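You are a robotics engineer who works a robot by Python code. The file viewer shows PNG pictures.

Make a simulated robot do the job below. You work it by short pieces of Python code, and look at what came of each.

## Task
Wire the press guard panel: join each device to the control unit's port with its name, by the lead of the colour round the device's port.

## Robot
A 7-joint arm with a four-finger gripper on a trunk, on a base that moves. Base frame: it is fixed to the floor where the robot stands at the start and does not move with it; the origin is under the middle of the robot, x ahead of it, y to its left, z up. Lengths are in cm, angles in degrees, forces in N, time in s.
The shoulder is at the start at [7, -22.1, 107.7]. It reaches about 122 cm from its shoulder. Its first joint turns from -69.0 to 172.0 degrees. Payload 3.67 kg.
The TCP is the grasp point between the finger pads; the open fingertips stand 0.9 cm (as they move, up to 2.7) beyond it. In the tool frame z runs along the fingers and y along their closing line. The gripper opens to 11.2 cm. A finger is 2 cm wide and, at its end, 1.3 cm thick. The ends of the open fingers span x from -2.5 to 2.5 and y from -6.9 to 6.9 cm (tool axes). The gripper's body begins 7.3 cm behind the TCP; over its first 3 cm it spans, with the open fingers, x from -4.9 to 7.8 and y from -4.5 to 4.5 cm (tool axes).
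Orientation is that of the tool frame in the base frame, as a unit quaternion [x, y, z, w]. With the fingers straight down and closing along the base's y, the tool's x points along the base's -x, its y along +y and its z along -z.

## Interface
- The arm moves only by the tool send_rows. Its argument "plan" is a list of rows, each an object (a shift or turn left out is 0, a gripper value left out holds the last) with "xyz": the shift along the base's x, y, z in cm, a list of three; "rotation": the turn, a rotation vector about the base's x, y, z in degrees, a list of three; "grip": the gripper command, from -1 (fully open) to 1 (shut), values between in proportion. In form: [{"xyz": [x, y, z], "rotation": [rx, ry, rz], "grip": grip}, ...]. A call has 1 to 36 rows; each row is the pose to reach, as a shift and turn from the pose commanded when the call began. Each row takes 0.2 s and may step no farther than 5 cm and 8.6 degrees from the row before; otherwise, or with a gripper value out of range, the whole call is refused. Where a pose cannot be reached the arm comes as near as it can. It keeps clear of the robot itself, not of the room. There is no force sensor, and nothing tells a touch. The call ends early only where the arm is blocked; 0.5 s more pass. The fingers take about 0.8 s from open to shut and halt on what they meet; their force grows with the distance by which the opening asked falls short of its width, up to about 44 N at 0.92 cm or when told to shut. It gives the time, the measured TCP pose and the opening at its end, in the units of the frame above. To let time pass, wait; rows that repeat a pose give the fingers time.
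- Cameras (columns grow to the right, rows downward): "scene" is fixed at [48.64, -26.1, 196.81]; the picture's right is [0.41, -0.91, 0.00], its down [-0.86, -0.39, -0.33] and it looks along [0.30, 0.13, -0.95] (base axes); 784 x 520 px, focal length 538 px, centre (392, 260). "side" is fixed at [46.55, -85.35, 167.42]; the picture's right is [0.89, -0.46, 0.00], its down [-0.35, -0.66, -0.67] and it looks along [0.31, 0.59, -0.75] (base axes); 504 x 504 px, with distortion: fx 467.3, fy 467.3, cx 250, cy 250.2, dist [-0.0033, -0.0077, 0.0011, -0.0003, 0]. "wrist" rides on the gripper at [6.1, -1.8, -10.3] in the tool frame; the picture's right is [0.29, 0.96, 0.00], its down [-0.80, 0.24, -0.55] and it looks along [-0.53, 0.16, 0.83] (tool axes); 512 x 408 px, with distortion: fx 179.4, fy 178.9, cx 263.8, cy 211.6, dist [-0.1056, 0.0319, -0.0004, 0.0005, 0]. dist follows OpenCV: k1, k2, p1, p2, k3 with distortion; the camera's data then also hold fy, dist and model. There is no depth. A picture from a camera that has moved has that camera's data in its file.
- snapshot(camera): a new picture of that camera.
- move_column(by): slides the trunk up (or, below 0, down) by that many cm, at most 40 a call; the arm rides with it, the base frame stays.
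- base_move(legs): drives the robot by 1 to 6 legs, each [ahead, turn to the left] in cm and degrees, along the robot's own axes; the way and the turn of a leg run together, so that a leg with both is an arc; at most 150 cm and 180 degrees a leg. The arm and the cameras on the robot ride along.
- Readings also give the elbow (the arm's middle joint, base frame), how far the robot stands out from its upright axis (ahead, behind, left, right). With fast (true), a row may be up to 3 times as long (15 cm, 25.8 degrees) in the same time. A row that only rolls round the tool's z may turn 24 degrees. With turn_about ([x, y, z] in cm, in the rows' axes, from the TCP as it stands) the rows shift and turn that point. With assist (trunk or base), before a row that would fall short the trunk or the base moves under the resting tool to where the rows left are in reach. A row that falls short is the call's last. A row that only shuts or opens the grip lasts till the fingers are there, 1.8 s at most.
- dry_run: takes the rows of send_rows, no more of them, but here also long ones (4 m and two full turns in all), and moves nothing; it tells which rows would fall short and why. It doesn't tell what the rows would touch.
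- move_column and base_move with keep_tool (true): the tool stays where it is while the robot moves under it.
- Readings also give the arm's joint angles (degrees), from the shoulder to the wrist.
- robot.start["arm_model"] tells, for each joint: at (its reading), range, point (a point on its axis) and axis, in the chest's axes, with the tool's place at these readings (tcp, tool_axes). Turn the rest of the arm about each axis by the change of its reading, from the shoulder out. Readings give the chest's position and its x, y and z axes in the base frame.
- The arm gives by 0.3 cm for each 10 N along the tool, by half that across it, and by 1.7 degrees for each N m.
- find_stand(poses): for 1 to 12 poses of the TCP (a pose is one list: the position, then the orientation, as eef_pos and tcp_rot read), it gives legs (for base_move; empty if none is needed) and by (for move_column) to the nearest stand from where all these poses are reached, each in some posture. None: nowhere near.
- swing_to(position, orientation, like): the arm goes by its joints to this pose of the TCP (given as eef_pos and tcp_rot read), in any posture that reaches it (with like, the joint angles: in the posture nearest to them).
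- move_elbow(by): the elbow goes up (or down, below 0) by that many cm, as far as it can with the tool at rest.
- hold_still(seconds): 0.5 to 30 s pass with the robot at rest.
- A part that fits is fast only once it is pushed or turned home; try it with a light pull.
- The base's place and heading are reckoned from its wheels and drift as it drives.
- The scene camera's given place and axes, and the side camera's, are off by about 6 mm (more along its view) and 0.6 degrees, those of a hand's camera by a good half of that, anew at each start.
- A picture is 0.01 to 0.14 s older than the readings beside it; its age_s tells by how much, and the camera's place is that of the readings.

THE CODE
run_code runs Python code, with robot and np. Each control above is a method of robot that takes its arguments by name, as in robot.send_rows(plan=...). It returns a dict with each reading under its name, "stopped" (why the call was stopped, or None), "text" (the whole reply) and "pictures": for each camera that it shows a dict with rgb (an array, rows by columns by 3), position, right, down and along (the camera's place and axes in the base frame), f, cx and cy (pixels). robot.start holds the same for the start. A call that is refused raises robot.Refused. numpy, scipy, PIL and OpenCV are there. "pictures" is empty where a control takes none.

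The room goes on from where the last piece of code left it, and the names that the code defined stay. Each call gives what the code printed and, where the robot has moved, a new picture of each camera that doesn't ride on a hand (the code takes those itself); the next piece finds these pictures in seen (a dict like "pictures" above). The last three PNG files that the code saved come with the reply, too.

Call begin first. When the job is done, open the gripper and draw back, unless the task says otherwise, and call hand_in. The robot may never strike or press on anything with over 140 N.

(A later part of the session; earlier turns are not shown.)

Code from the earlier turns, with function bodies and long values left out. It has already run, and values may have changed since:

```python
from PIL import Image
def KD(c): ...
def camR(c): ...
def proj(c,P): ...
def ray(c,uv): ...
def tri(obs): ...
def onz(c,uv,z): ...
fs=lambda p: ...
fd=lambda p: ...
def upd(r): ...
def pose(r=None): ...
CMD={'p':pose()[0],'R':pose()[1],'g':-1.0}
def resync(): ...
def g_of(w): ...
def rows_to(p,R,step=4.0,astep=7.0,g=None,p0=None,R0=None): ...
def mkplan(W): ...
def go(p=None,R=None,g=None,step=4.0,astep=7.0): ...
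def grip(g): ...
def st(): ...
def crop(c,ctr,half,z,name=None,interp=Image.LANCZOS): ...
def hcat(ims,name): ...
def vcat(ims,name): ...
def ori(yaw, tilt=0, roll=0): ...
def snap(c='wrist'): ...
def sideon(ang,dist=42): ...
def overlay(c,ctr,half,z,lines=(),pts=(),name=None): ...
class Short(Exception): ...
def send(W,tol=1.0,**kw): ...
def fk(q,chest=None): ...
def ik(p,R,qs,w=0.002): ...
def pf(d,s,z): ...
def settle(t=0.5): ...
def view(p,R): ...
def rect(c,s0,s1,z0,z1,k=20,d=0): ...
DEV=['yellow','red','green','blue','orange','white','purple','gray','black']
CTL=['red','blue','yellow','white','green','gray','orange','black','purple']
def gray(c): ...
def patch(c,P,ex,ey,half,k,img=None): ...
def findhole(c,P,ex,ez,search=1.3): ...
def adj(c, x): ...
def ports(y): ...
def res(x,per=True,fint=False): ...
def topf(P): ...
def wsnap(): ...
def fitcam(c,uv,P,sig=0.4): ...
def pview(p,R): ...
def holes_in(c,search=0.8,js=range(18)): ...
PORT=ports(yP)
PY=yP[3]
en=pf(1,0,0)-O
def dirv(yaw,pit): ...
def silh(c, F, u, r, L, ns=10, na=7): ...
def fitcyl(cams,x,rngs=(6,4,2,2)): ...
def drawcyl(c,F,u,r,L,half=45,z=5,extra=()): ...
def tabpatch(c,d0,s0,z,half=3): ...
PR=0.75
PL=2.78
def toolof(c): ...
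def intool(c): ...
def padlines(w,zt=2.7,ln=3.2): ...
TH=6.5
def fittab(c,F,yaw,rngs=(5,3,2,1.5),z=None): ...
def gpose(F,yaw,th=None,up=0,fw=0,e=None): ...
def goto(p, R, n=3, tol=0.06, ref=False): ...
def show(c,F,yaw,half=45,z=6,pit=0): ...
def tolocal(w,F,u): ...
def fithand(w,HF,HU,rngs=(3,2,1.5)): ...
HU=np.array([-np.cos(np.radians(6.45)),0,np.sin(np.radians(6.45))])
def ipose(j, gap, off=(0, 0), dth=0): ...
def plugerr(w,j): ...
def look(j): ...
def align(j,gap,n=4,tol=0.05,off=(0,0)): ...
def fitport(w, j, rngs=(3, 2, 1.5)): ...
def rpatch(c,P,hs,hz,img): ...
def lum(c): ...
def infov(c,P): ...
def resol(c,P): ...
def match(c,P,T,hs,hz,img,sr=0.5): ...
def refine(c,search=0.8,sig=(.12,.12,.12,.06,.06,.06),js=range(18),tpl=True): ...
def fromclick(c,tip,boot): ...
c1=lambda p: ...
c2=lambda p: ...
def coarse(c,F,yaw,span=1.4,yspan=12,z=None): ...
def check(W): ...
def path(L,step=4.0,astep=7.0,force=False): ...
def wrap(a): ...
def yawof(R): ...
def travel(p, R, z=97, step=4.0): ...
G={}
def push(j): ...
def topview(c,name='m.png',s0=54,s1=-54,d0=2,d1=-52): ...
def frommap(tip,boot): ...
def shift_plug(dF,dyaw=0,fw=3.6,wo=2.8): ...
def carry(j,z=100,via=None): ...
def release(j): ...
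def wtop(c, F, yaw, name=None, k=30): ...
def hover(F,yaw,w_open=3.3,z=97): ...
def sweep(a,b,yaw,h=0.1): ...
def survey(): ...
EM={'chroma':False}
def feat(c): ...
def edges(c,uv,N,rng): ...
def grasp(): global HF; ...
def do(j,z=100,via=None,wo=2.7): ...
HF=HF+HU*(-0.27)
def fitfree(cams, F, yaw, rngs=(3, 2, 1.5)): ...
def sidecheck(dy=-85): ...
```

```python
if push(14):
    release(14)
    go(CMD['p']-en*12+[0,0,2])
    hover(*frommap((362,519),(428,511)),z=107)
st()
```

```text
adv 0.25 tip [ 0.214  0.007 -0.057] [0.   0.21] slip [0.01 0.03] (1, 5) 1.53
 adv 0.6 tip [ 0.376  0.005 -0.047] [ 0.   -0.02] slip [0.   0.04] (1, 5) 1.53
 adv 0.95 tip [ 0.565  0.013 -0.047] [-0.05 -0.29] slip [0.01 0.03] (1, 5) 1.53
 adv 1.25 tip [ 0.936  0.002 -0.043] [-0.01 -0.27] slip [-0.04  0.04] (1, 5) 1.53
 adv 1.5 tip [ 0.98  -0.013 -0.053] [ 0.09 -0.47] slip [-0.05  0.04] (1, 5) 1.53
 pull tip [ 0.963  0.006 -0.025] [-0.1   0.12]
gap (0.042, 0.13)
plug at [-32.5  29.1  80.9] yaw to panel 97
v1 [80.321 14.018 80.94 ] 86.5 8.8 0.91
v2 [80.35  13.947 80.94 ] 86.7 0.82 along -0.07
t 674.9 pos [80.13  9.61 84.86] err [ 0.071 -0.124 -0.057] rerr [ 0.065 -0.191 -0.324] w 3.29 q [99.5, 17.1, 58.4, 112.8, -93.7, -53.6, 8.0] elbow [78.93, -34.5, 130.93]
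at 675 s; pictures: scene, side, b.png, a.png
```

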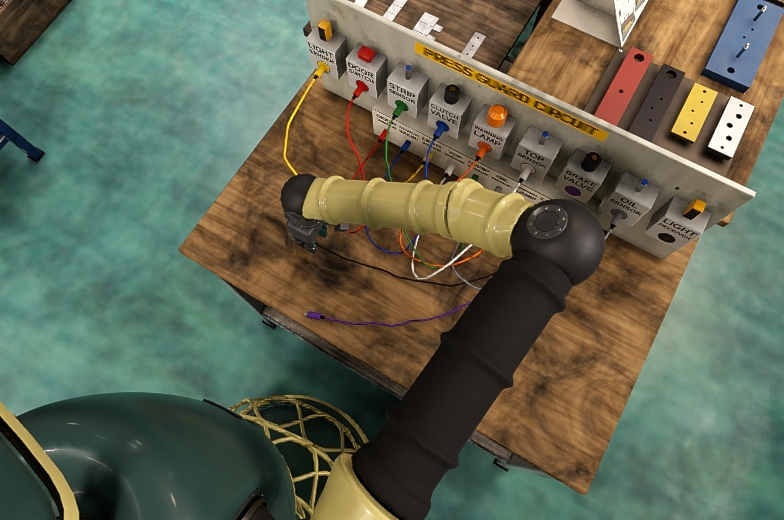

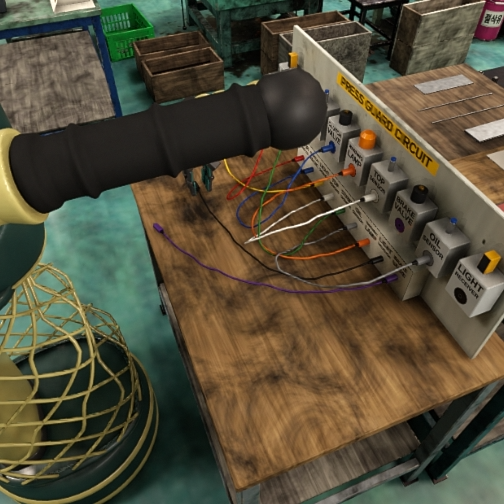

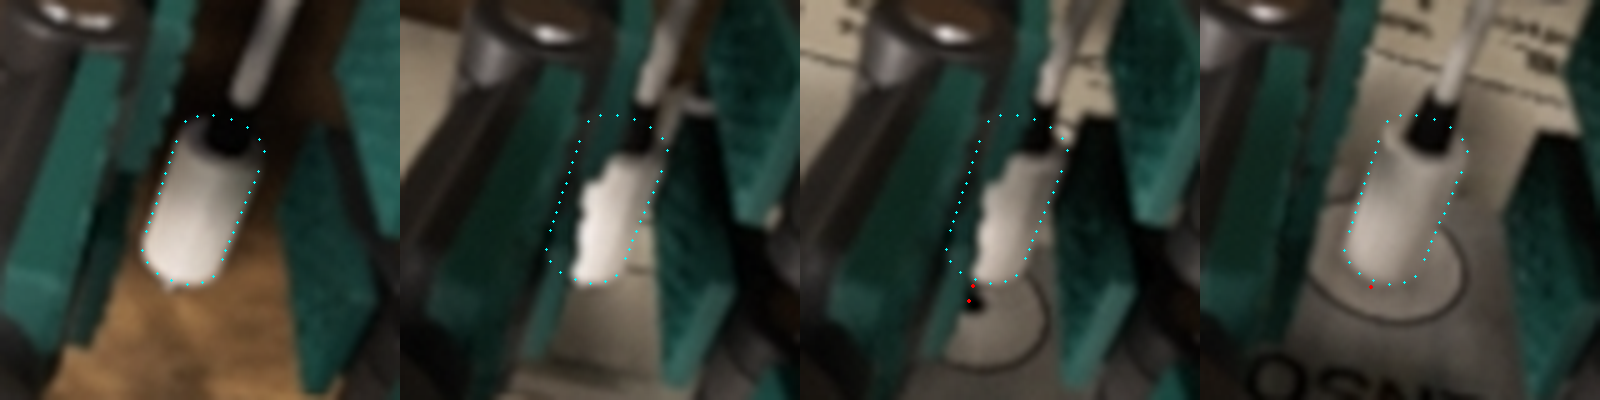

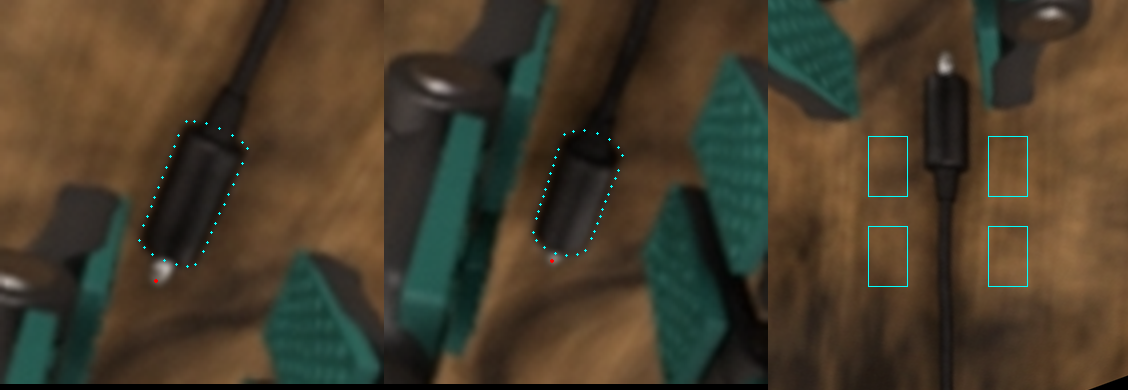

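```python
grip(g_of(2.7)); grasp(); print(carry(17,via=[(-38,18,92,75),(-39,2,100,50),(-35,-18,105,20),(-24,-35,105,0),(-16,-40,102,0)])); st()
hcat(G['ims']+[crop(G['wl'],(256,204),(256,204),1)],'b.png')
```

```text
down dz 0.03 reading 83.03 dyaw 0.4 0.79
before [-3.985  0.037  2.448] 6.53
width 1.54 shut (array([ 0.305, -0.146]), 0.26929698939574) lifted (array([ 0.255, -0.134]), 0.4247649911387993)
HF [-4.239 -0.114  2.477]
in hand (array([-0.091, -0.03 ]), 0.07689388747937013)
align 2 (1, 0) [ 0.056 -0.003 -0.038] [ 0.304 -0.035]
align 1 (1, 0) [-0.064  0.013  0.02 ] [-0.224  0.087]
(array([-0.091, -0.03 ]), 0.07689388747937013)
t 691.2 pos [ 98.56 -57.55  99.62] err [ 0.002 -0.001  0.079] rerr [-0.119  0.085 -0.311] w 1.54 q [119.0, 65.2, 46.5, 90.0, -81.2, -67.8, 26.1] elbow [51.03, -68.22, 134.16]
at 691 s; pictures: scene, side, b.png
```

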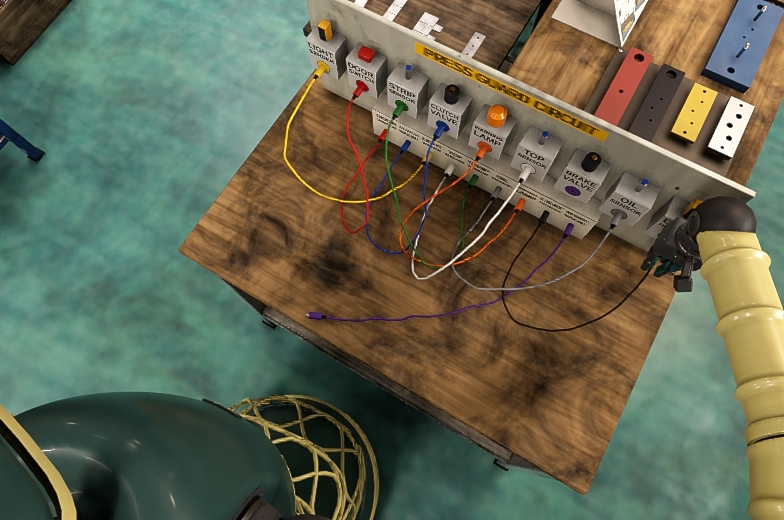

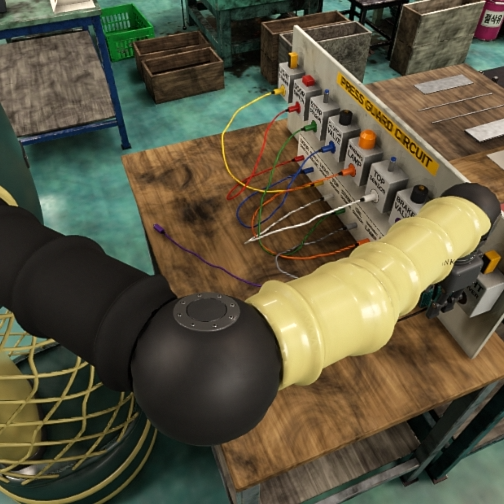

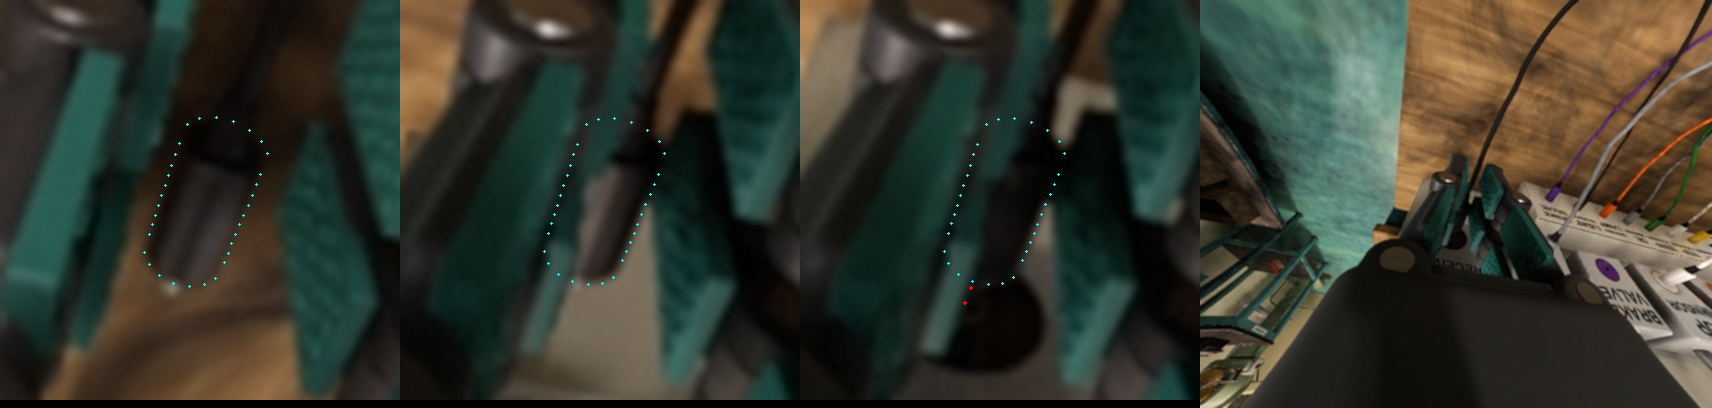

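```python
HF=HF+HU*(-0.05)
if push(17):
    release(17)
    go(CMD['p']-en*8+[0,0,3]); survey()
```

```text
adv 0.25 tip [ 0.163  0.052 -0.033] [-0.2  0. ] slip [ 0.13 -0.04] (1, 2) 1.54
 adv 0.6 tip [ 0.431  0.059 -0.055] [-0.2  -0.24] slip [ 0.11 -0.04] (1, 1) 1.54
 adv 0.95 tip [ 0.596  0.098 -0.06 ] [-0.09 -0.27] slip [ 0.09 -0.04] (1, 1) 1.54
 adv 1.25 tip [ 0.933  0.018 -0.068] [-0.09 -0.45] slip [-0.03 -0.03] (1, 2) 1.54
 adv 1.5 tip [ 1.059 -0.004 -0.063] [-0.   -0.44] slip [ 0.01 -0.05] (1, 1) 1.54
 adv 1.7 tip [ 1.043  0.026 -0.044] [ 0.06 -0.76] slip [-0.1  -0.04] (1, 1) 1.54
 pull tip [ 1.037  0.019 -0.04 ] [-0.18  0.33]
gap (0.029, 0.22)
t 701.7 pos [ 81.45 -65.41 108.25] err [-0.01   0.401  0.25 ] rerr [-0.361 -0.01  -0.066] w 3.18 q [138.7, 89.3, 47.3, 107.4, -93.1, -91.1, 43.9] elbow [32.78, -74.15, 126.23]
at 702 s; pictures: scene, side, b.png, m.png
```

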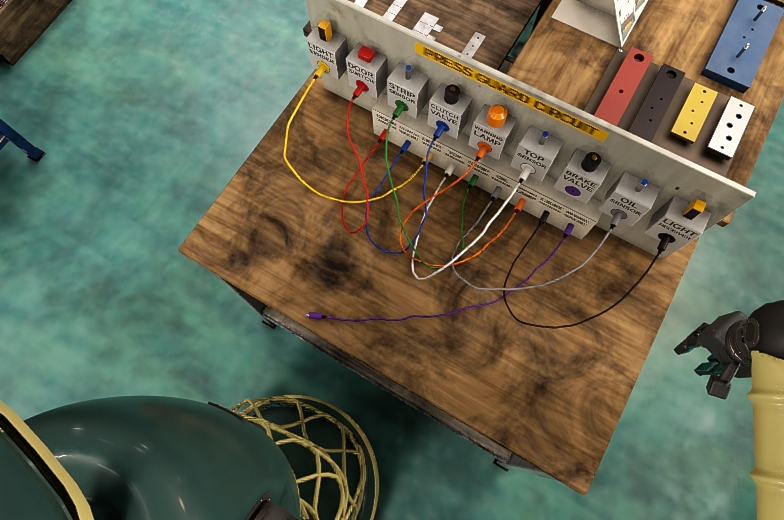

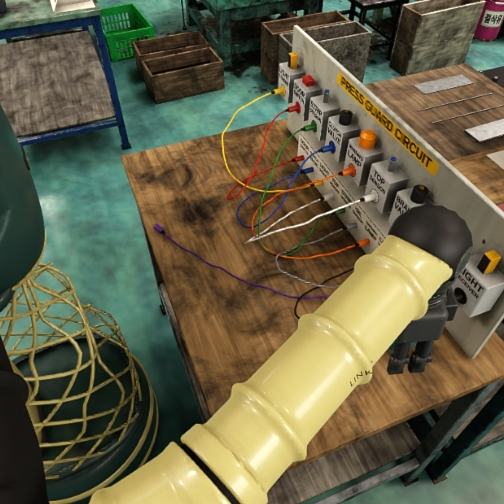

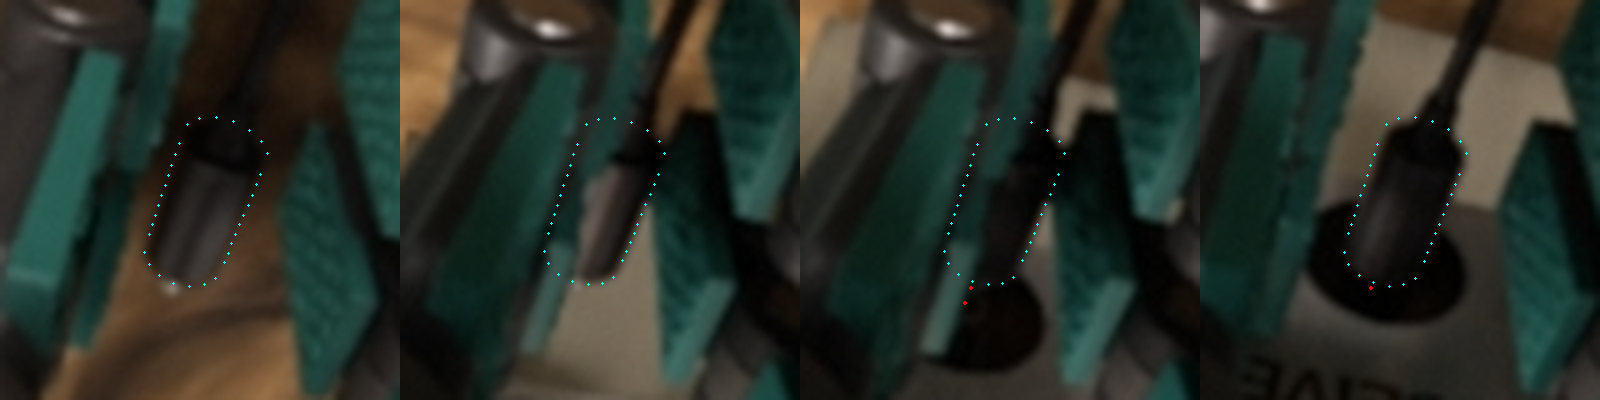

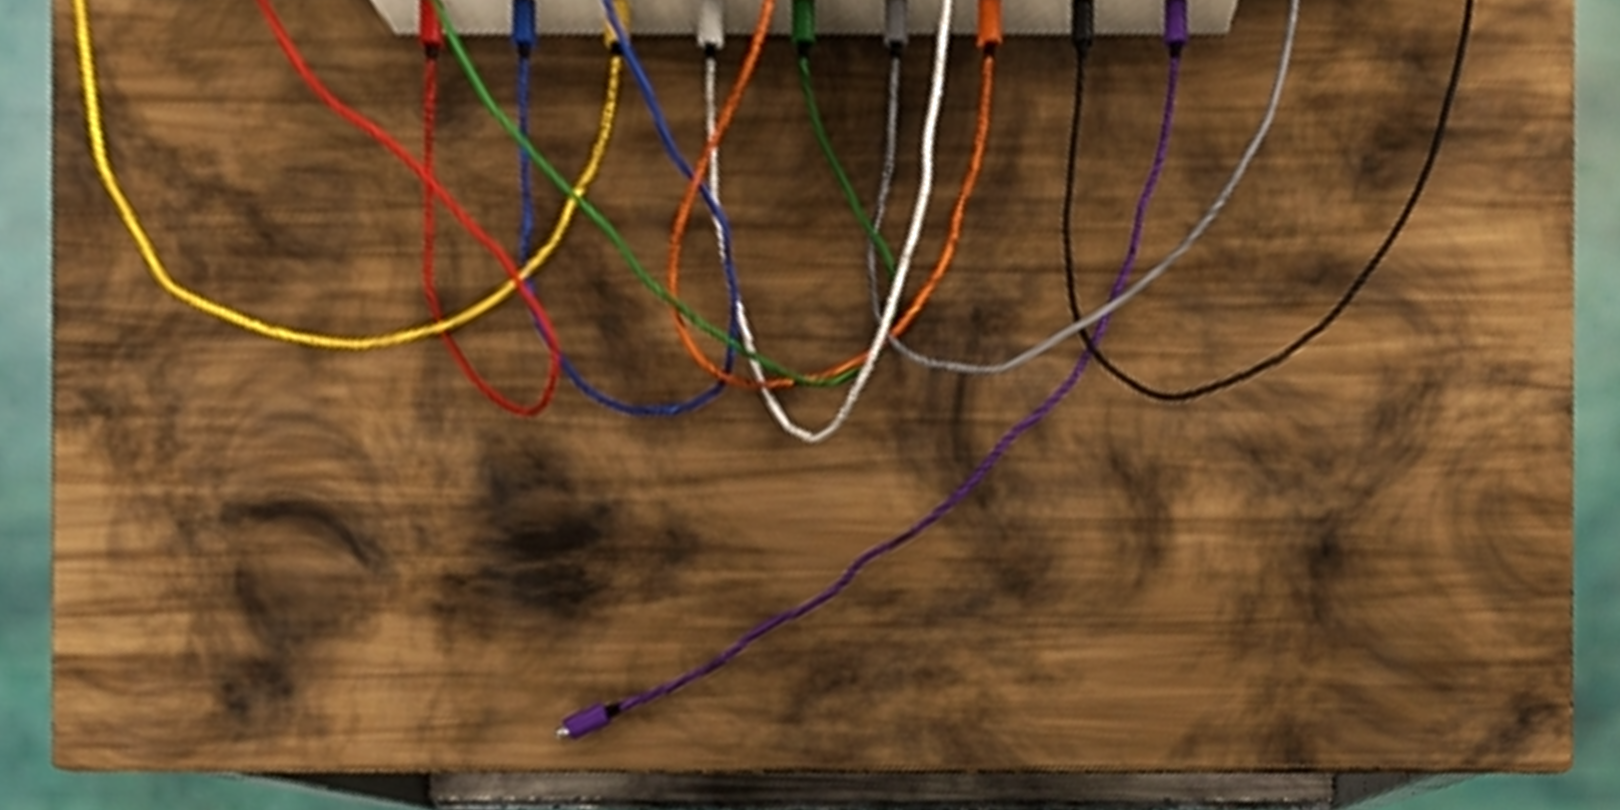

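```python
EM['chroma']=True
hover(*frommap((557,735),(620,707)),z=104); st()
```

```text
plug at [-46.6  16.1  80.9] yaw to panel 114
v1 [64.189  2.706 80.94 ] 107.3 8.8 0.91
v2 [64.315  2.619 80.94 ] 107.1 0.88 along -0.12
t 711.1 pos [65.57 -1.52 84.93] err [ 0.103 -0.129  0.013] rerr [ 0.244 -0.139  0.099] w 3.24 q [102.5, 26.5, 49.6, 134.5, -107.9, -51.0, 1.7] elbow [75.55, -43.1, 133.57]
at 711 s; pictures: scene, side, a.png
```

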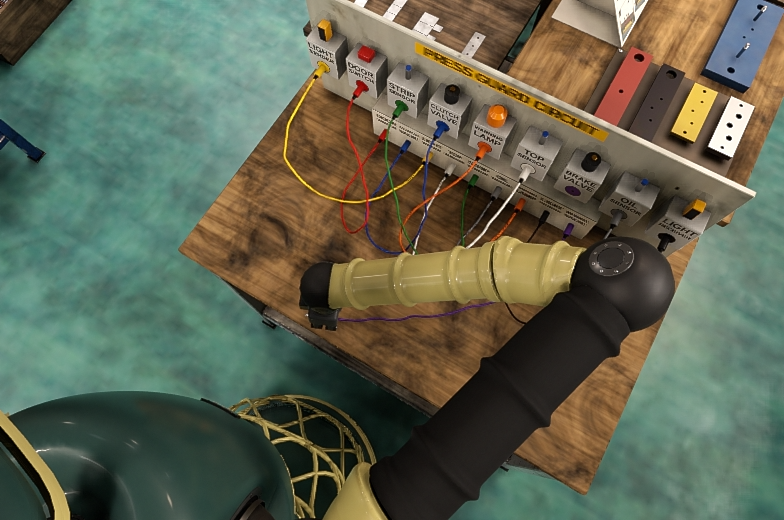

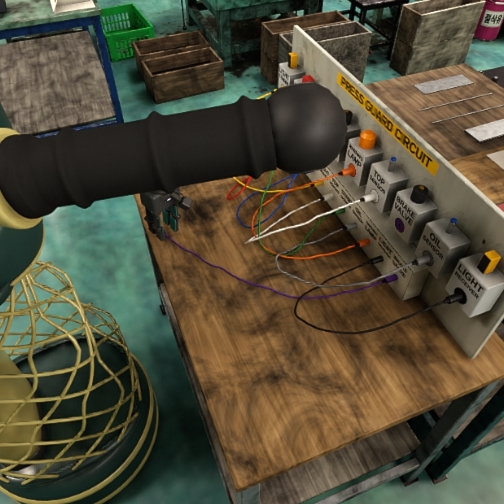

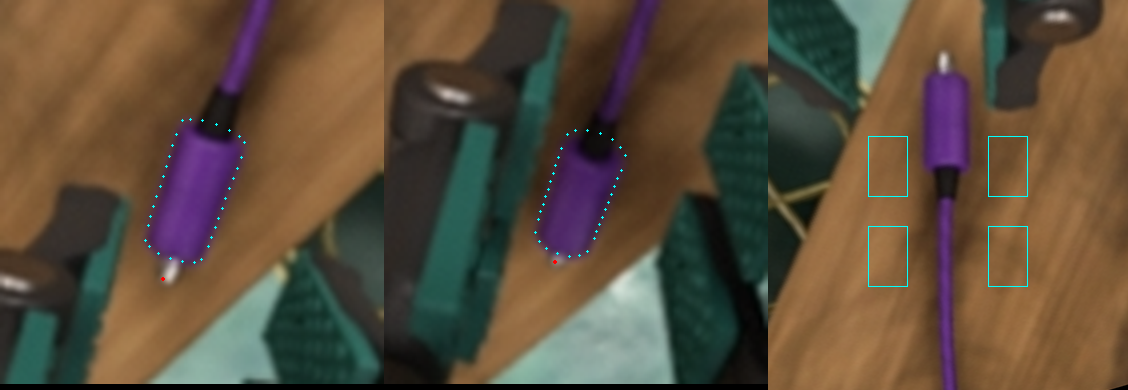

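```python
grip(g_of(2.7)); grasp(); print(carry(15,via=[(-39,3,96,85),(-32,-12,106,40),(-20,-20,105,0)])); st()
hcat(G['ims']+[crop(G['wl'],(256,204),(256,204),1)],'b.png')
```

```text
down dz 0.07 reading 83.04 dyaw -1.8 0.82
before [-3.898 -0.1    2.437] 6.53
width 1.51 shut (array([ 0.122, -0.018]), 0.09601297941740687) lifted (array([ 0.07 , -0.066]), 0.09703254889992959)
HF [-3.967 -0.046  2.444]
in hand (array([ 0.122, -0.073]), 0.19517179809442986)
align 1 (0, 6) [0.046 0.037 0.018] [0.144 0.109]
align 1 (0, 7) [-0.038  0.006 -0.003] [0.158 0.02 ]
(array([ 0.122, -0.073]), 0.19517179809442986)
t 725.9 pos [101.21 -37.72  99.59] err [ 0.184  0.013 -0.031] rerr [-0.206 -0.103 -0.177] w 1.51 q [117.0, 51.3, 47.0, 97.2, -80.2, -62.9, 44.8] elbow [60.75, -61.05, 139.15]
at 726 s; pictures: scene, side, b.png
```

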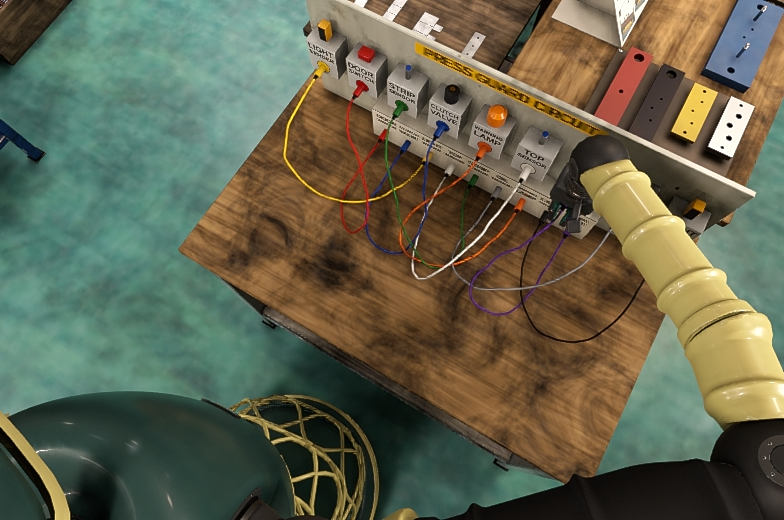

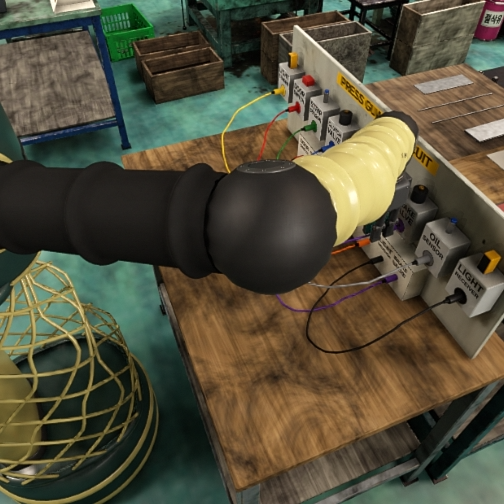

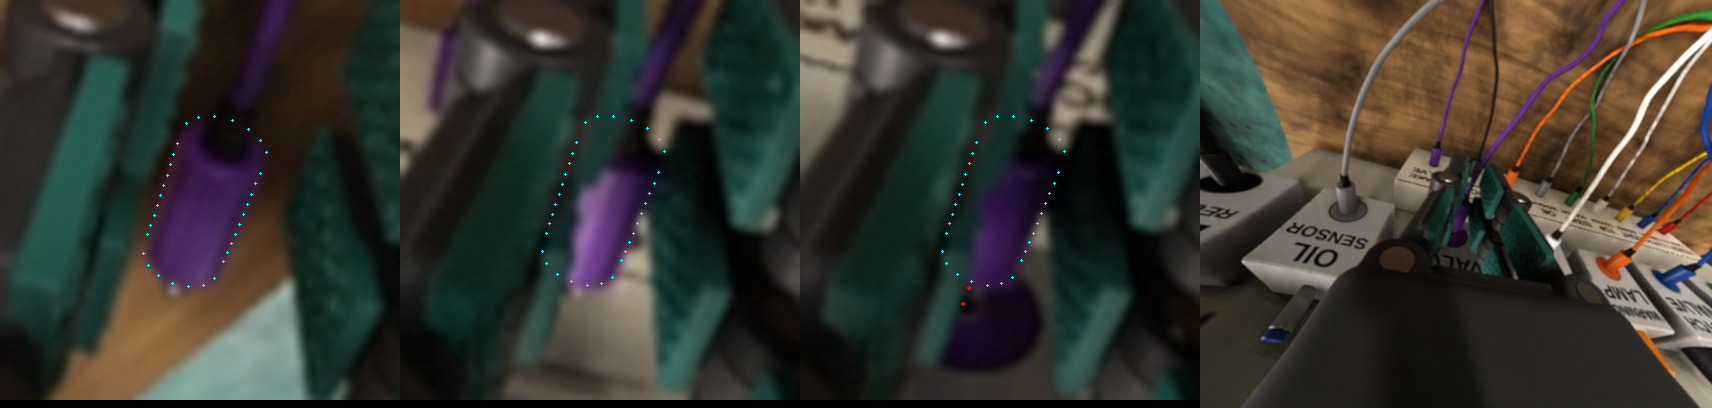

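```python
HF=HF+HU*0.08; EM['chroma']=False
if push(15):
    release(15)
    go(CMD['p']-en*8+[0,0,4])
st()
```

```text
adv 0.25 tip [ 0.117 -0.035 -0.015] [ 0.08 -0.06] slip [0.08 0.01] (0, 8) 1.51
 adv 0.6 tip [ 0.336 -0.037 -0.013] [ 0.12 -0.26] slip [ 0.09 -0.  ] (0, 8) 1.51
 adv 0.95 tip [ 0.511 -0.043 -0.02 ] [ 0.   -0.61] slip [0.02 0.04] (0, 8) 1.51
 adv 1.25 tip [ 0.923 -0.03  -0.016] [ 0.06 -0.54] slip [-0.03  0.05] (0, 8) 1.51
 adv 1.5 tip [ 0.937 -0.034 -0.026] [ 0.07 -0.68] slip [-0.05  0.05] (0, 8) 1.51
 pull tip [ 0.932 -0.027  0.016] [-0.06  0.26]
gap (0.001, 0.29)
t 733.9 pos [ 88.43 -36.47 109.73] err [ 0.082 -0.149  0.109] rerr [ 0.035  0.114 -0.164] w 3.17 q [132.4, 61.9, 45.6, 116.1, -80.5, -73.2, 52.3] elbow [50.1, -66.66, 141.41]
at 734 s; pictures: scene, side, b.png
```

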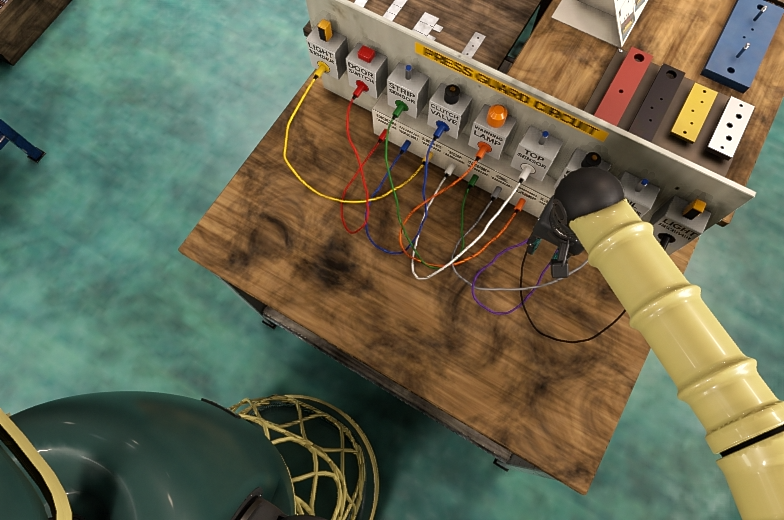

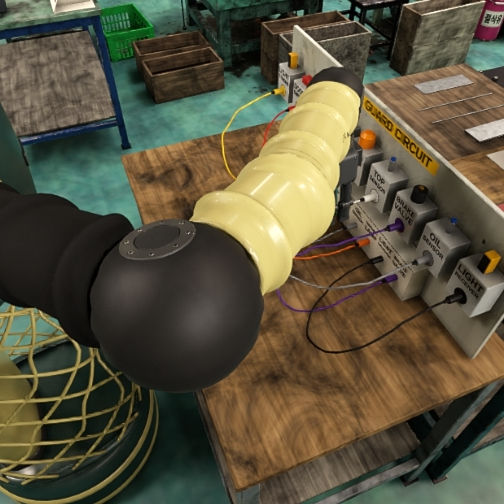

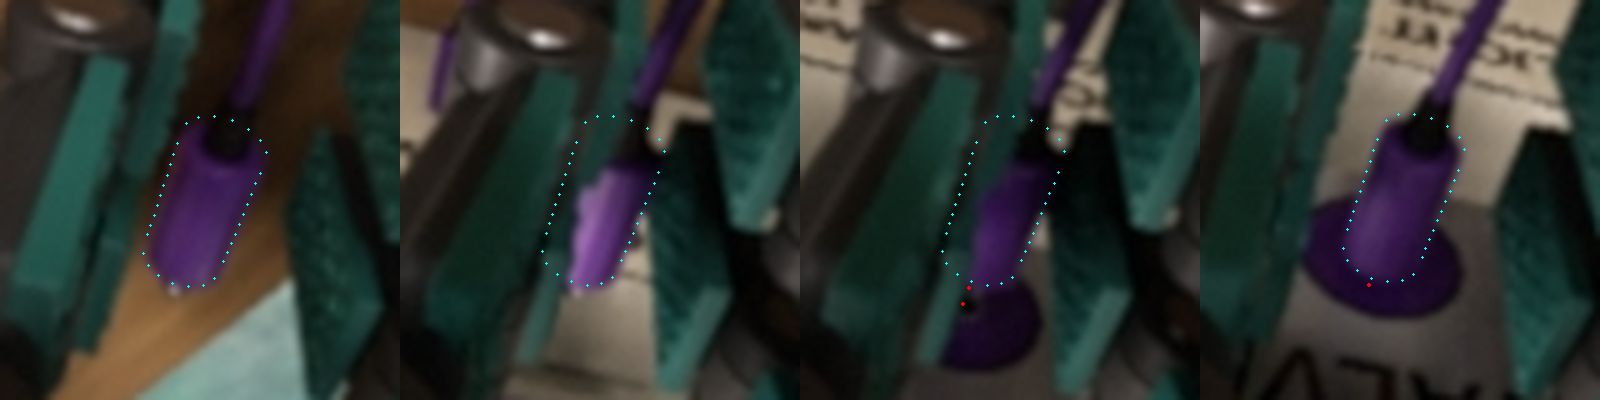

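```python
go(pf(-14,-25,108),ori(PY,14),g=-1)
IV=[]
for s_ in (-38,-28,-18,-8,2,12,22,32,40):
    path([(pf(-8,s_,106),ori(PY,14))]); settle(0.5); IV.append(refine(wsnap(),js=[]))
path([(pf(-22,20,112),ori(PY,10)),(pf(-24,-45,112),ori(PY-20,TH))]); st()
def free(c,j):
    # is the plug in the part of the picture that the open hand leaves clear?
    u=proj(c,PORT[j]-en*1.4)[0]; return 205<u[0]<315 and 20<u[1]<262
tiles=[]
for j in range(18):
    cs=[c for c in IV if free(c,j)]
    c=min(cs or IV,key=lambda c:abs(proj(c,PORT[j])[0][0]-262))
    z=8 if j<9 else 5; h=100//z+ (4 if j<9 else 6)
    tiles.append(drawcyl(c,PORT[j],en,PR,PL,h,z).rotate(180).resize((190,190),Image.LANCZOS))
    print(j,(CTL+DEV)[j],c['nh'],fitport(c,j,(2,1.5)))
vcat([hcat(tiles[9:],None),hcat(tiles[:9],None)],'a.png')
s_=snap('scene'); crop(s_,(495,170),(225,160),4,'b.png')
```

```text
t 757.1 pos [ 80.33 -60.2  112.36] err [0.304 0.421 0.36 ] rerr [-0.08   0.159 -0.167] w 11.19 q [147.2, 88.4, 42.2, 112.0, -90.4, -94.2, 49.1] elbow [33.23, -73.78, 127.33]
0 red (0, 11) (0.153, 0.12)
1 blue (0, 11) (0.101, 0.31)
2 yellow (0, 9) (-0.005, 0.16)
3 white (0, 8) (-0.161, 0.27)
4 green (0, 8) (0.107, 0.1)
5 gray (0, 10) (0.031, 0.08)
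6 orange (0, 10) (0.092, 0.16)
7 black (0, 6) (0.105, 0.29)
8 purple (0, 4) (0.075, 0.14)
9 yellow (0, 4) (0.009, 0.2)
10 red (0, 10) (-0.029, 0.17)
11 green (0, 11) (-0.004, 0.19)
12 blue (0, 9) (0.107, 0.21)
13 orange (0, 8) (0.141, 0.14)
14 white (0, 10) (0.082, 0.06)
15 purple (0, 6) (-0.072, 0.2)
16 gray (0, 4) (0.145, 0.09)
17 black (0, 3) (0.046, 0.25)
at 757 s; pictures: scene, side, a.png, b.png
```

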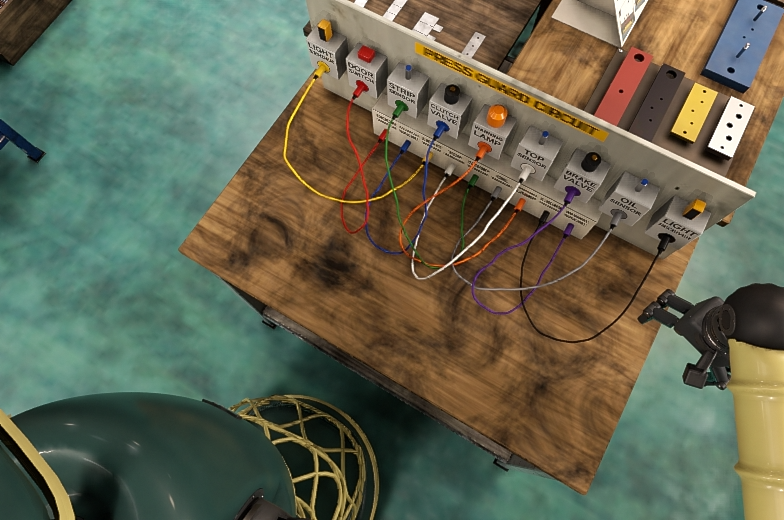

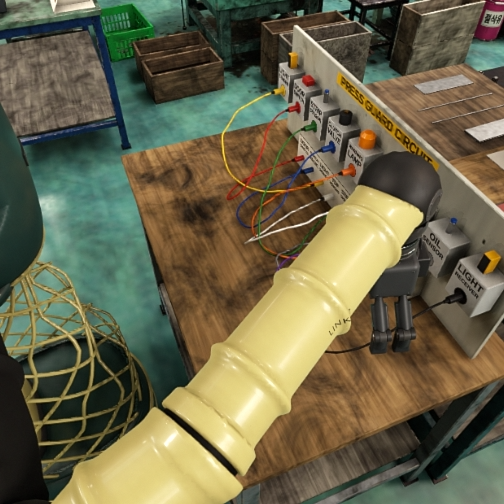

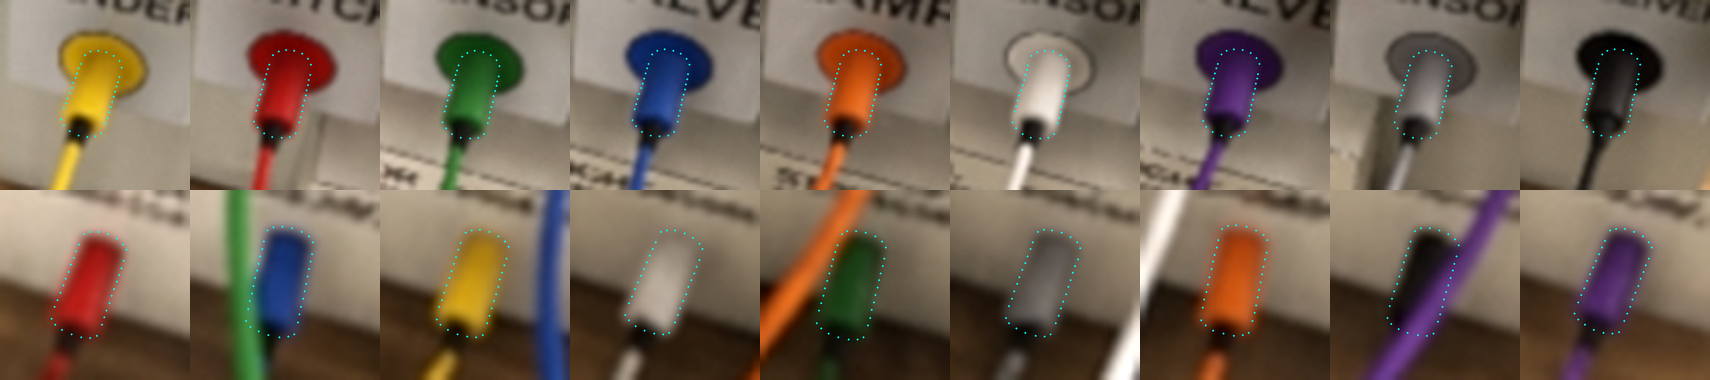

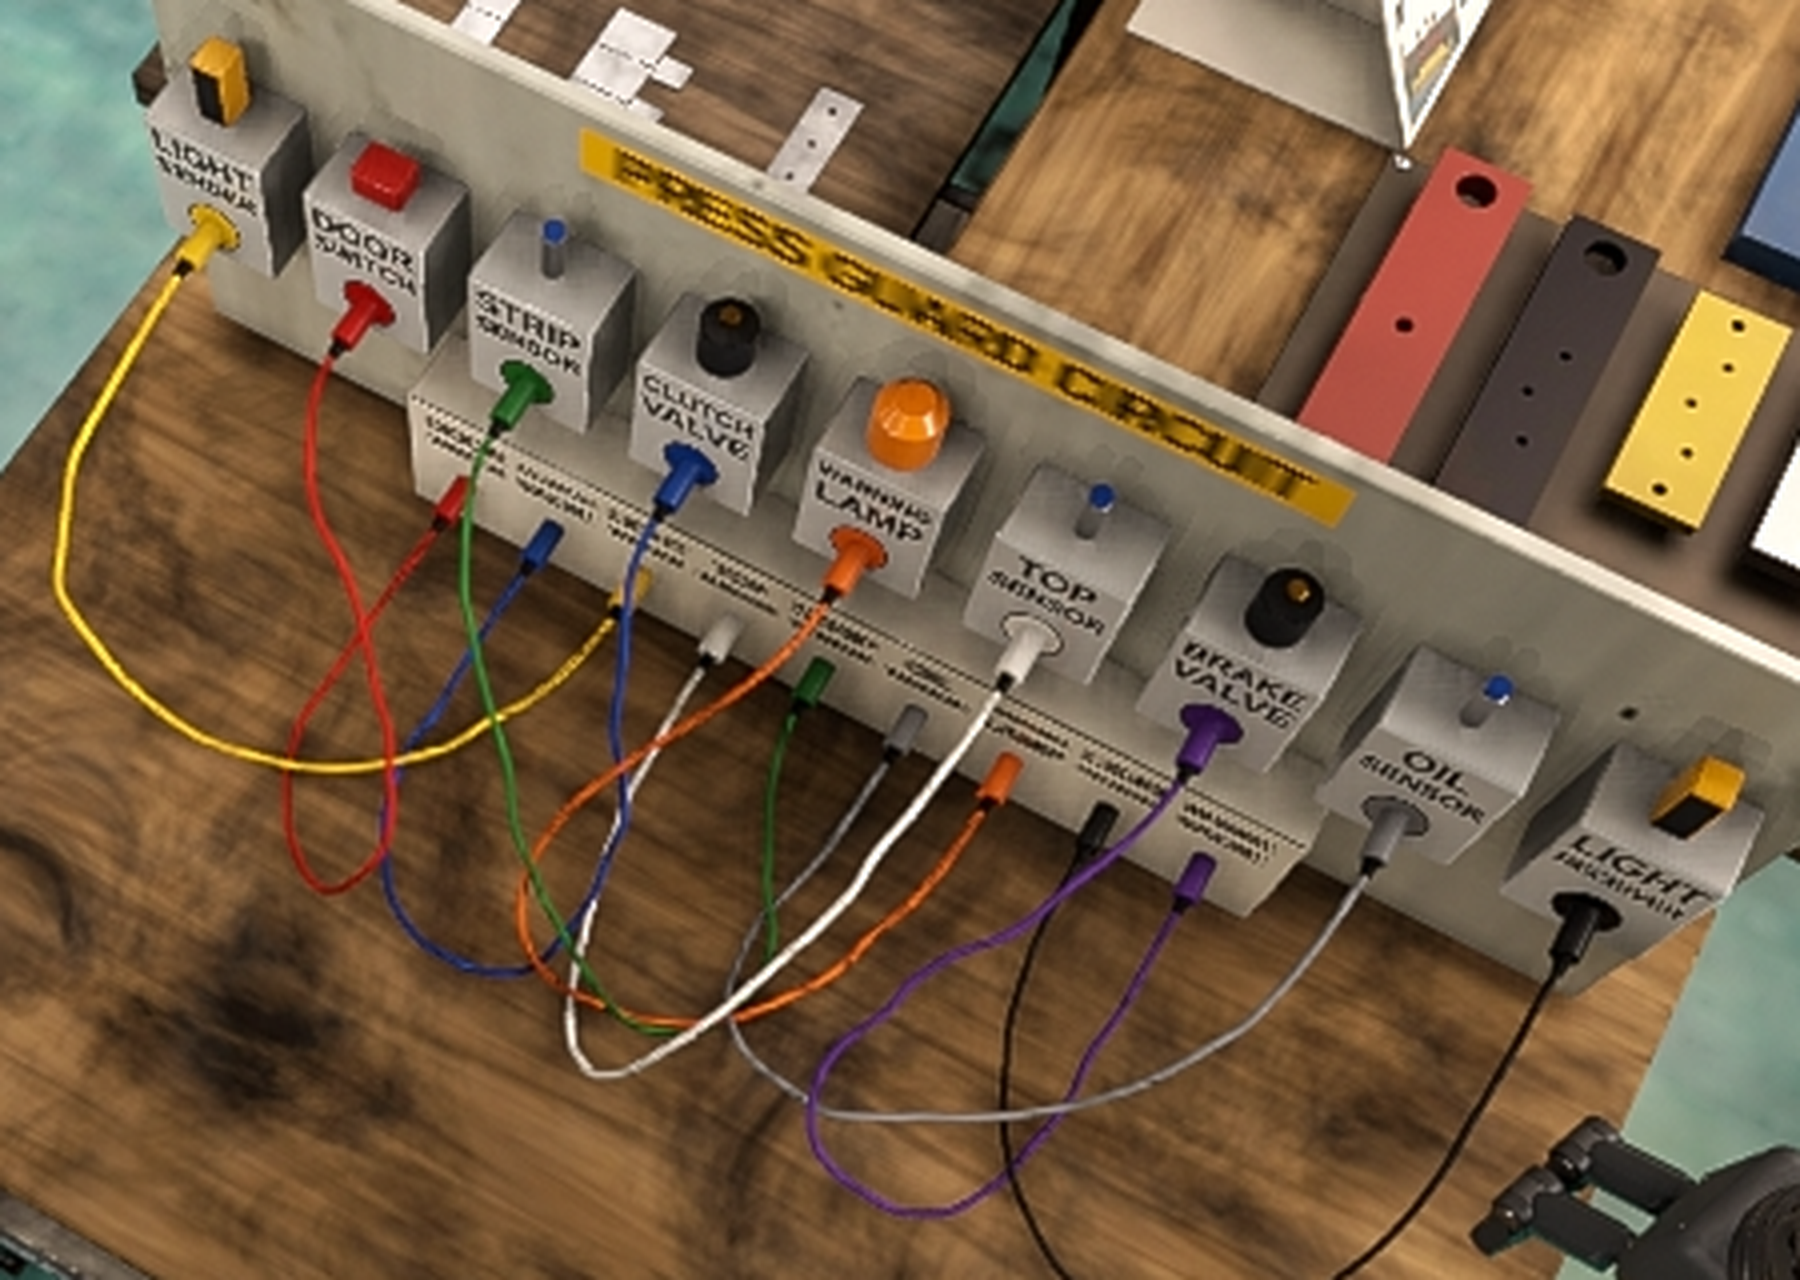

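Request:
hand_in()

```text
Handed in.
```

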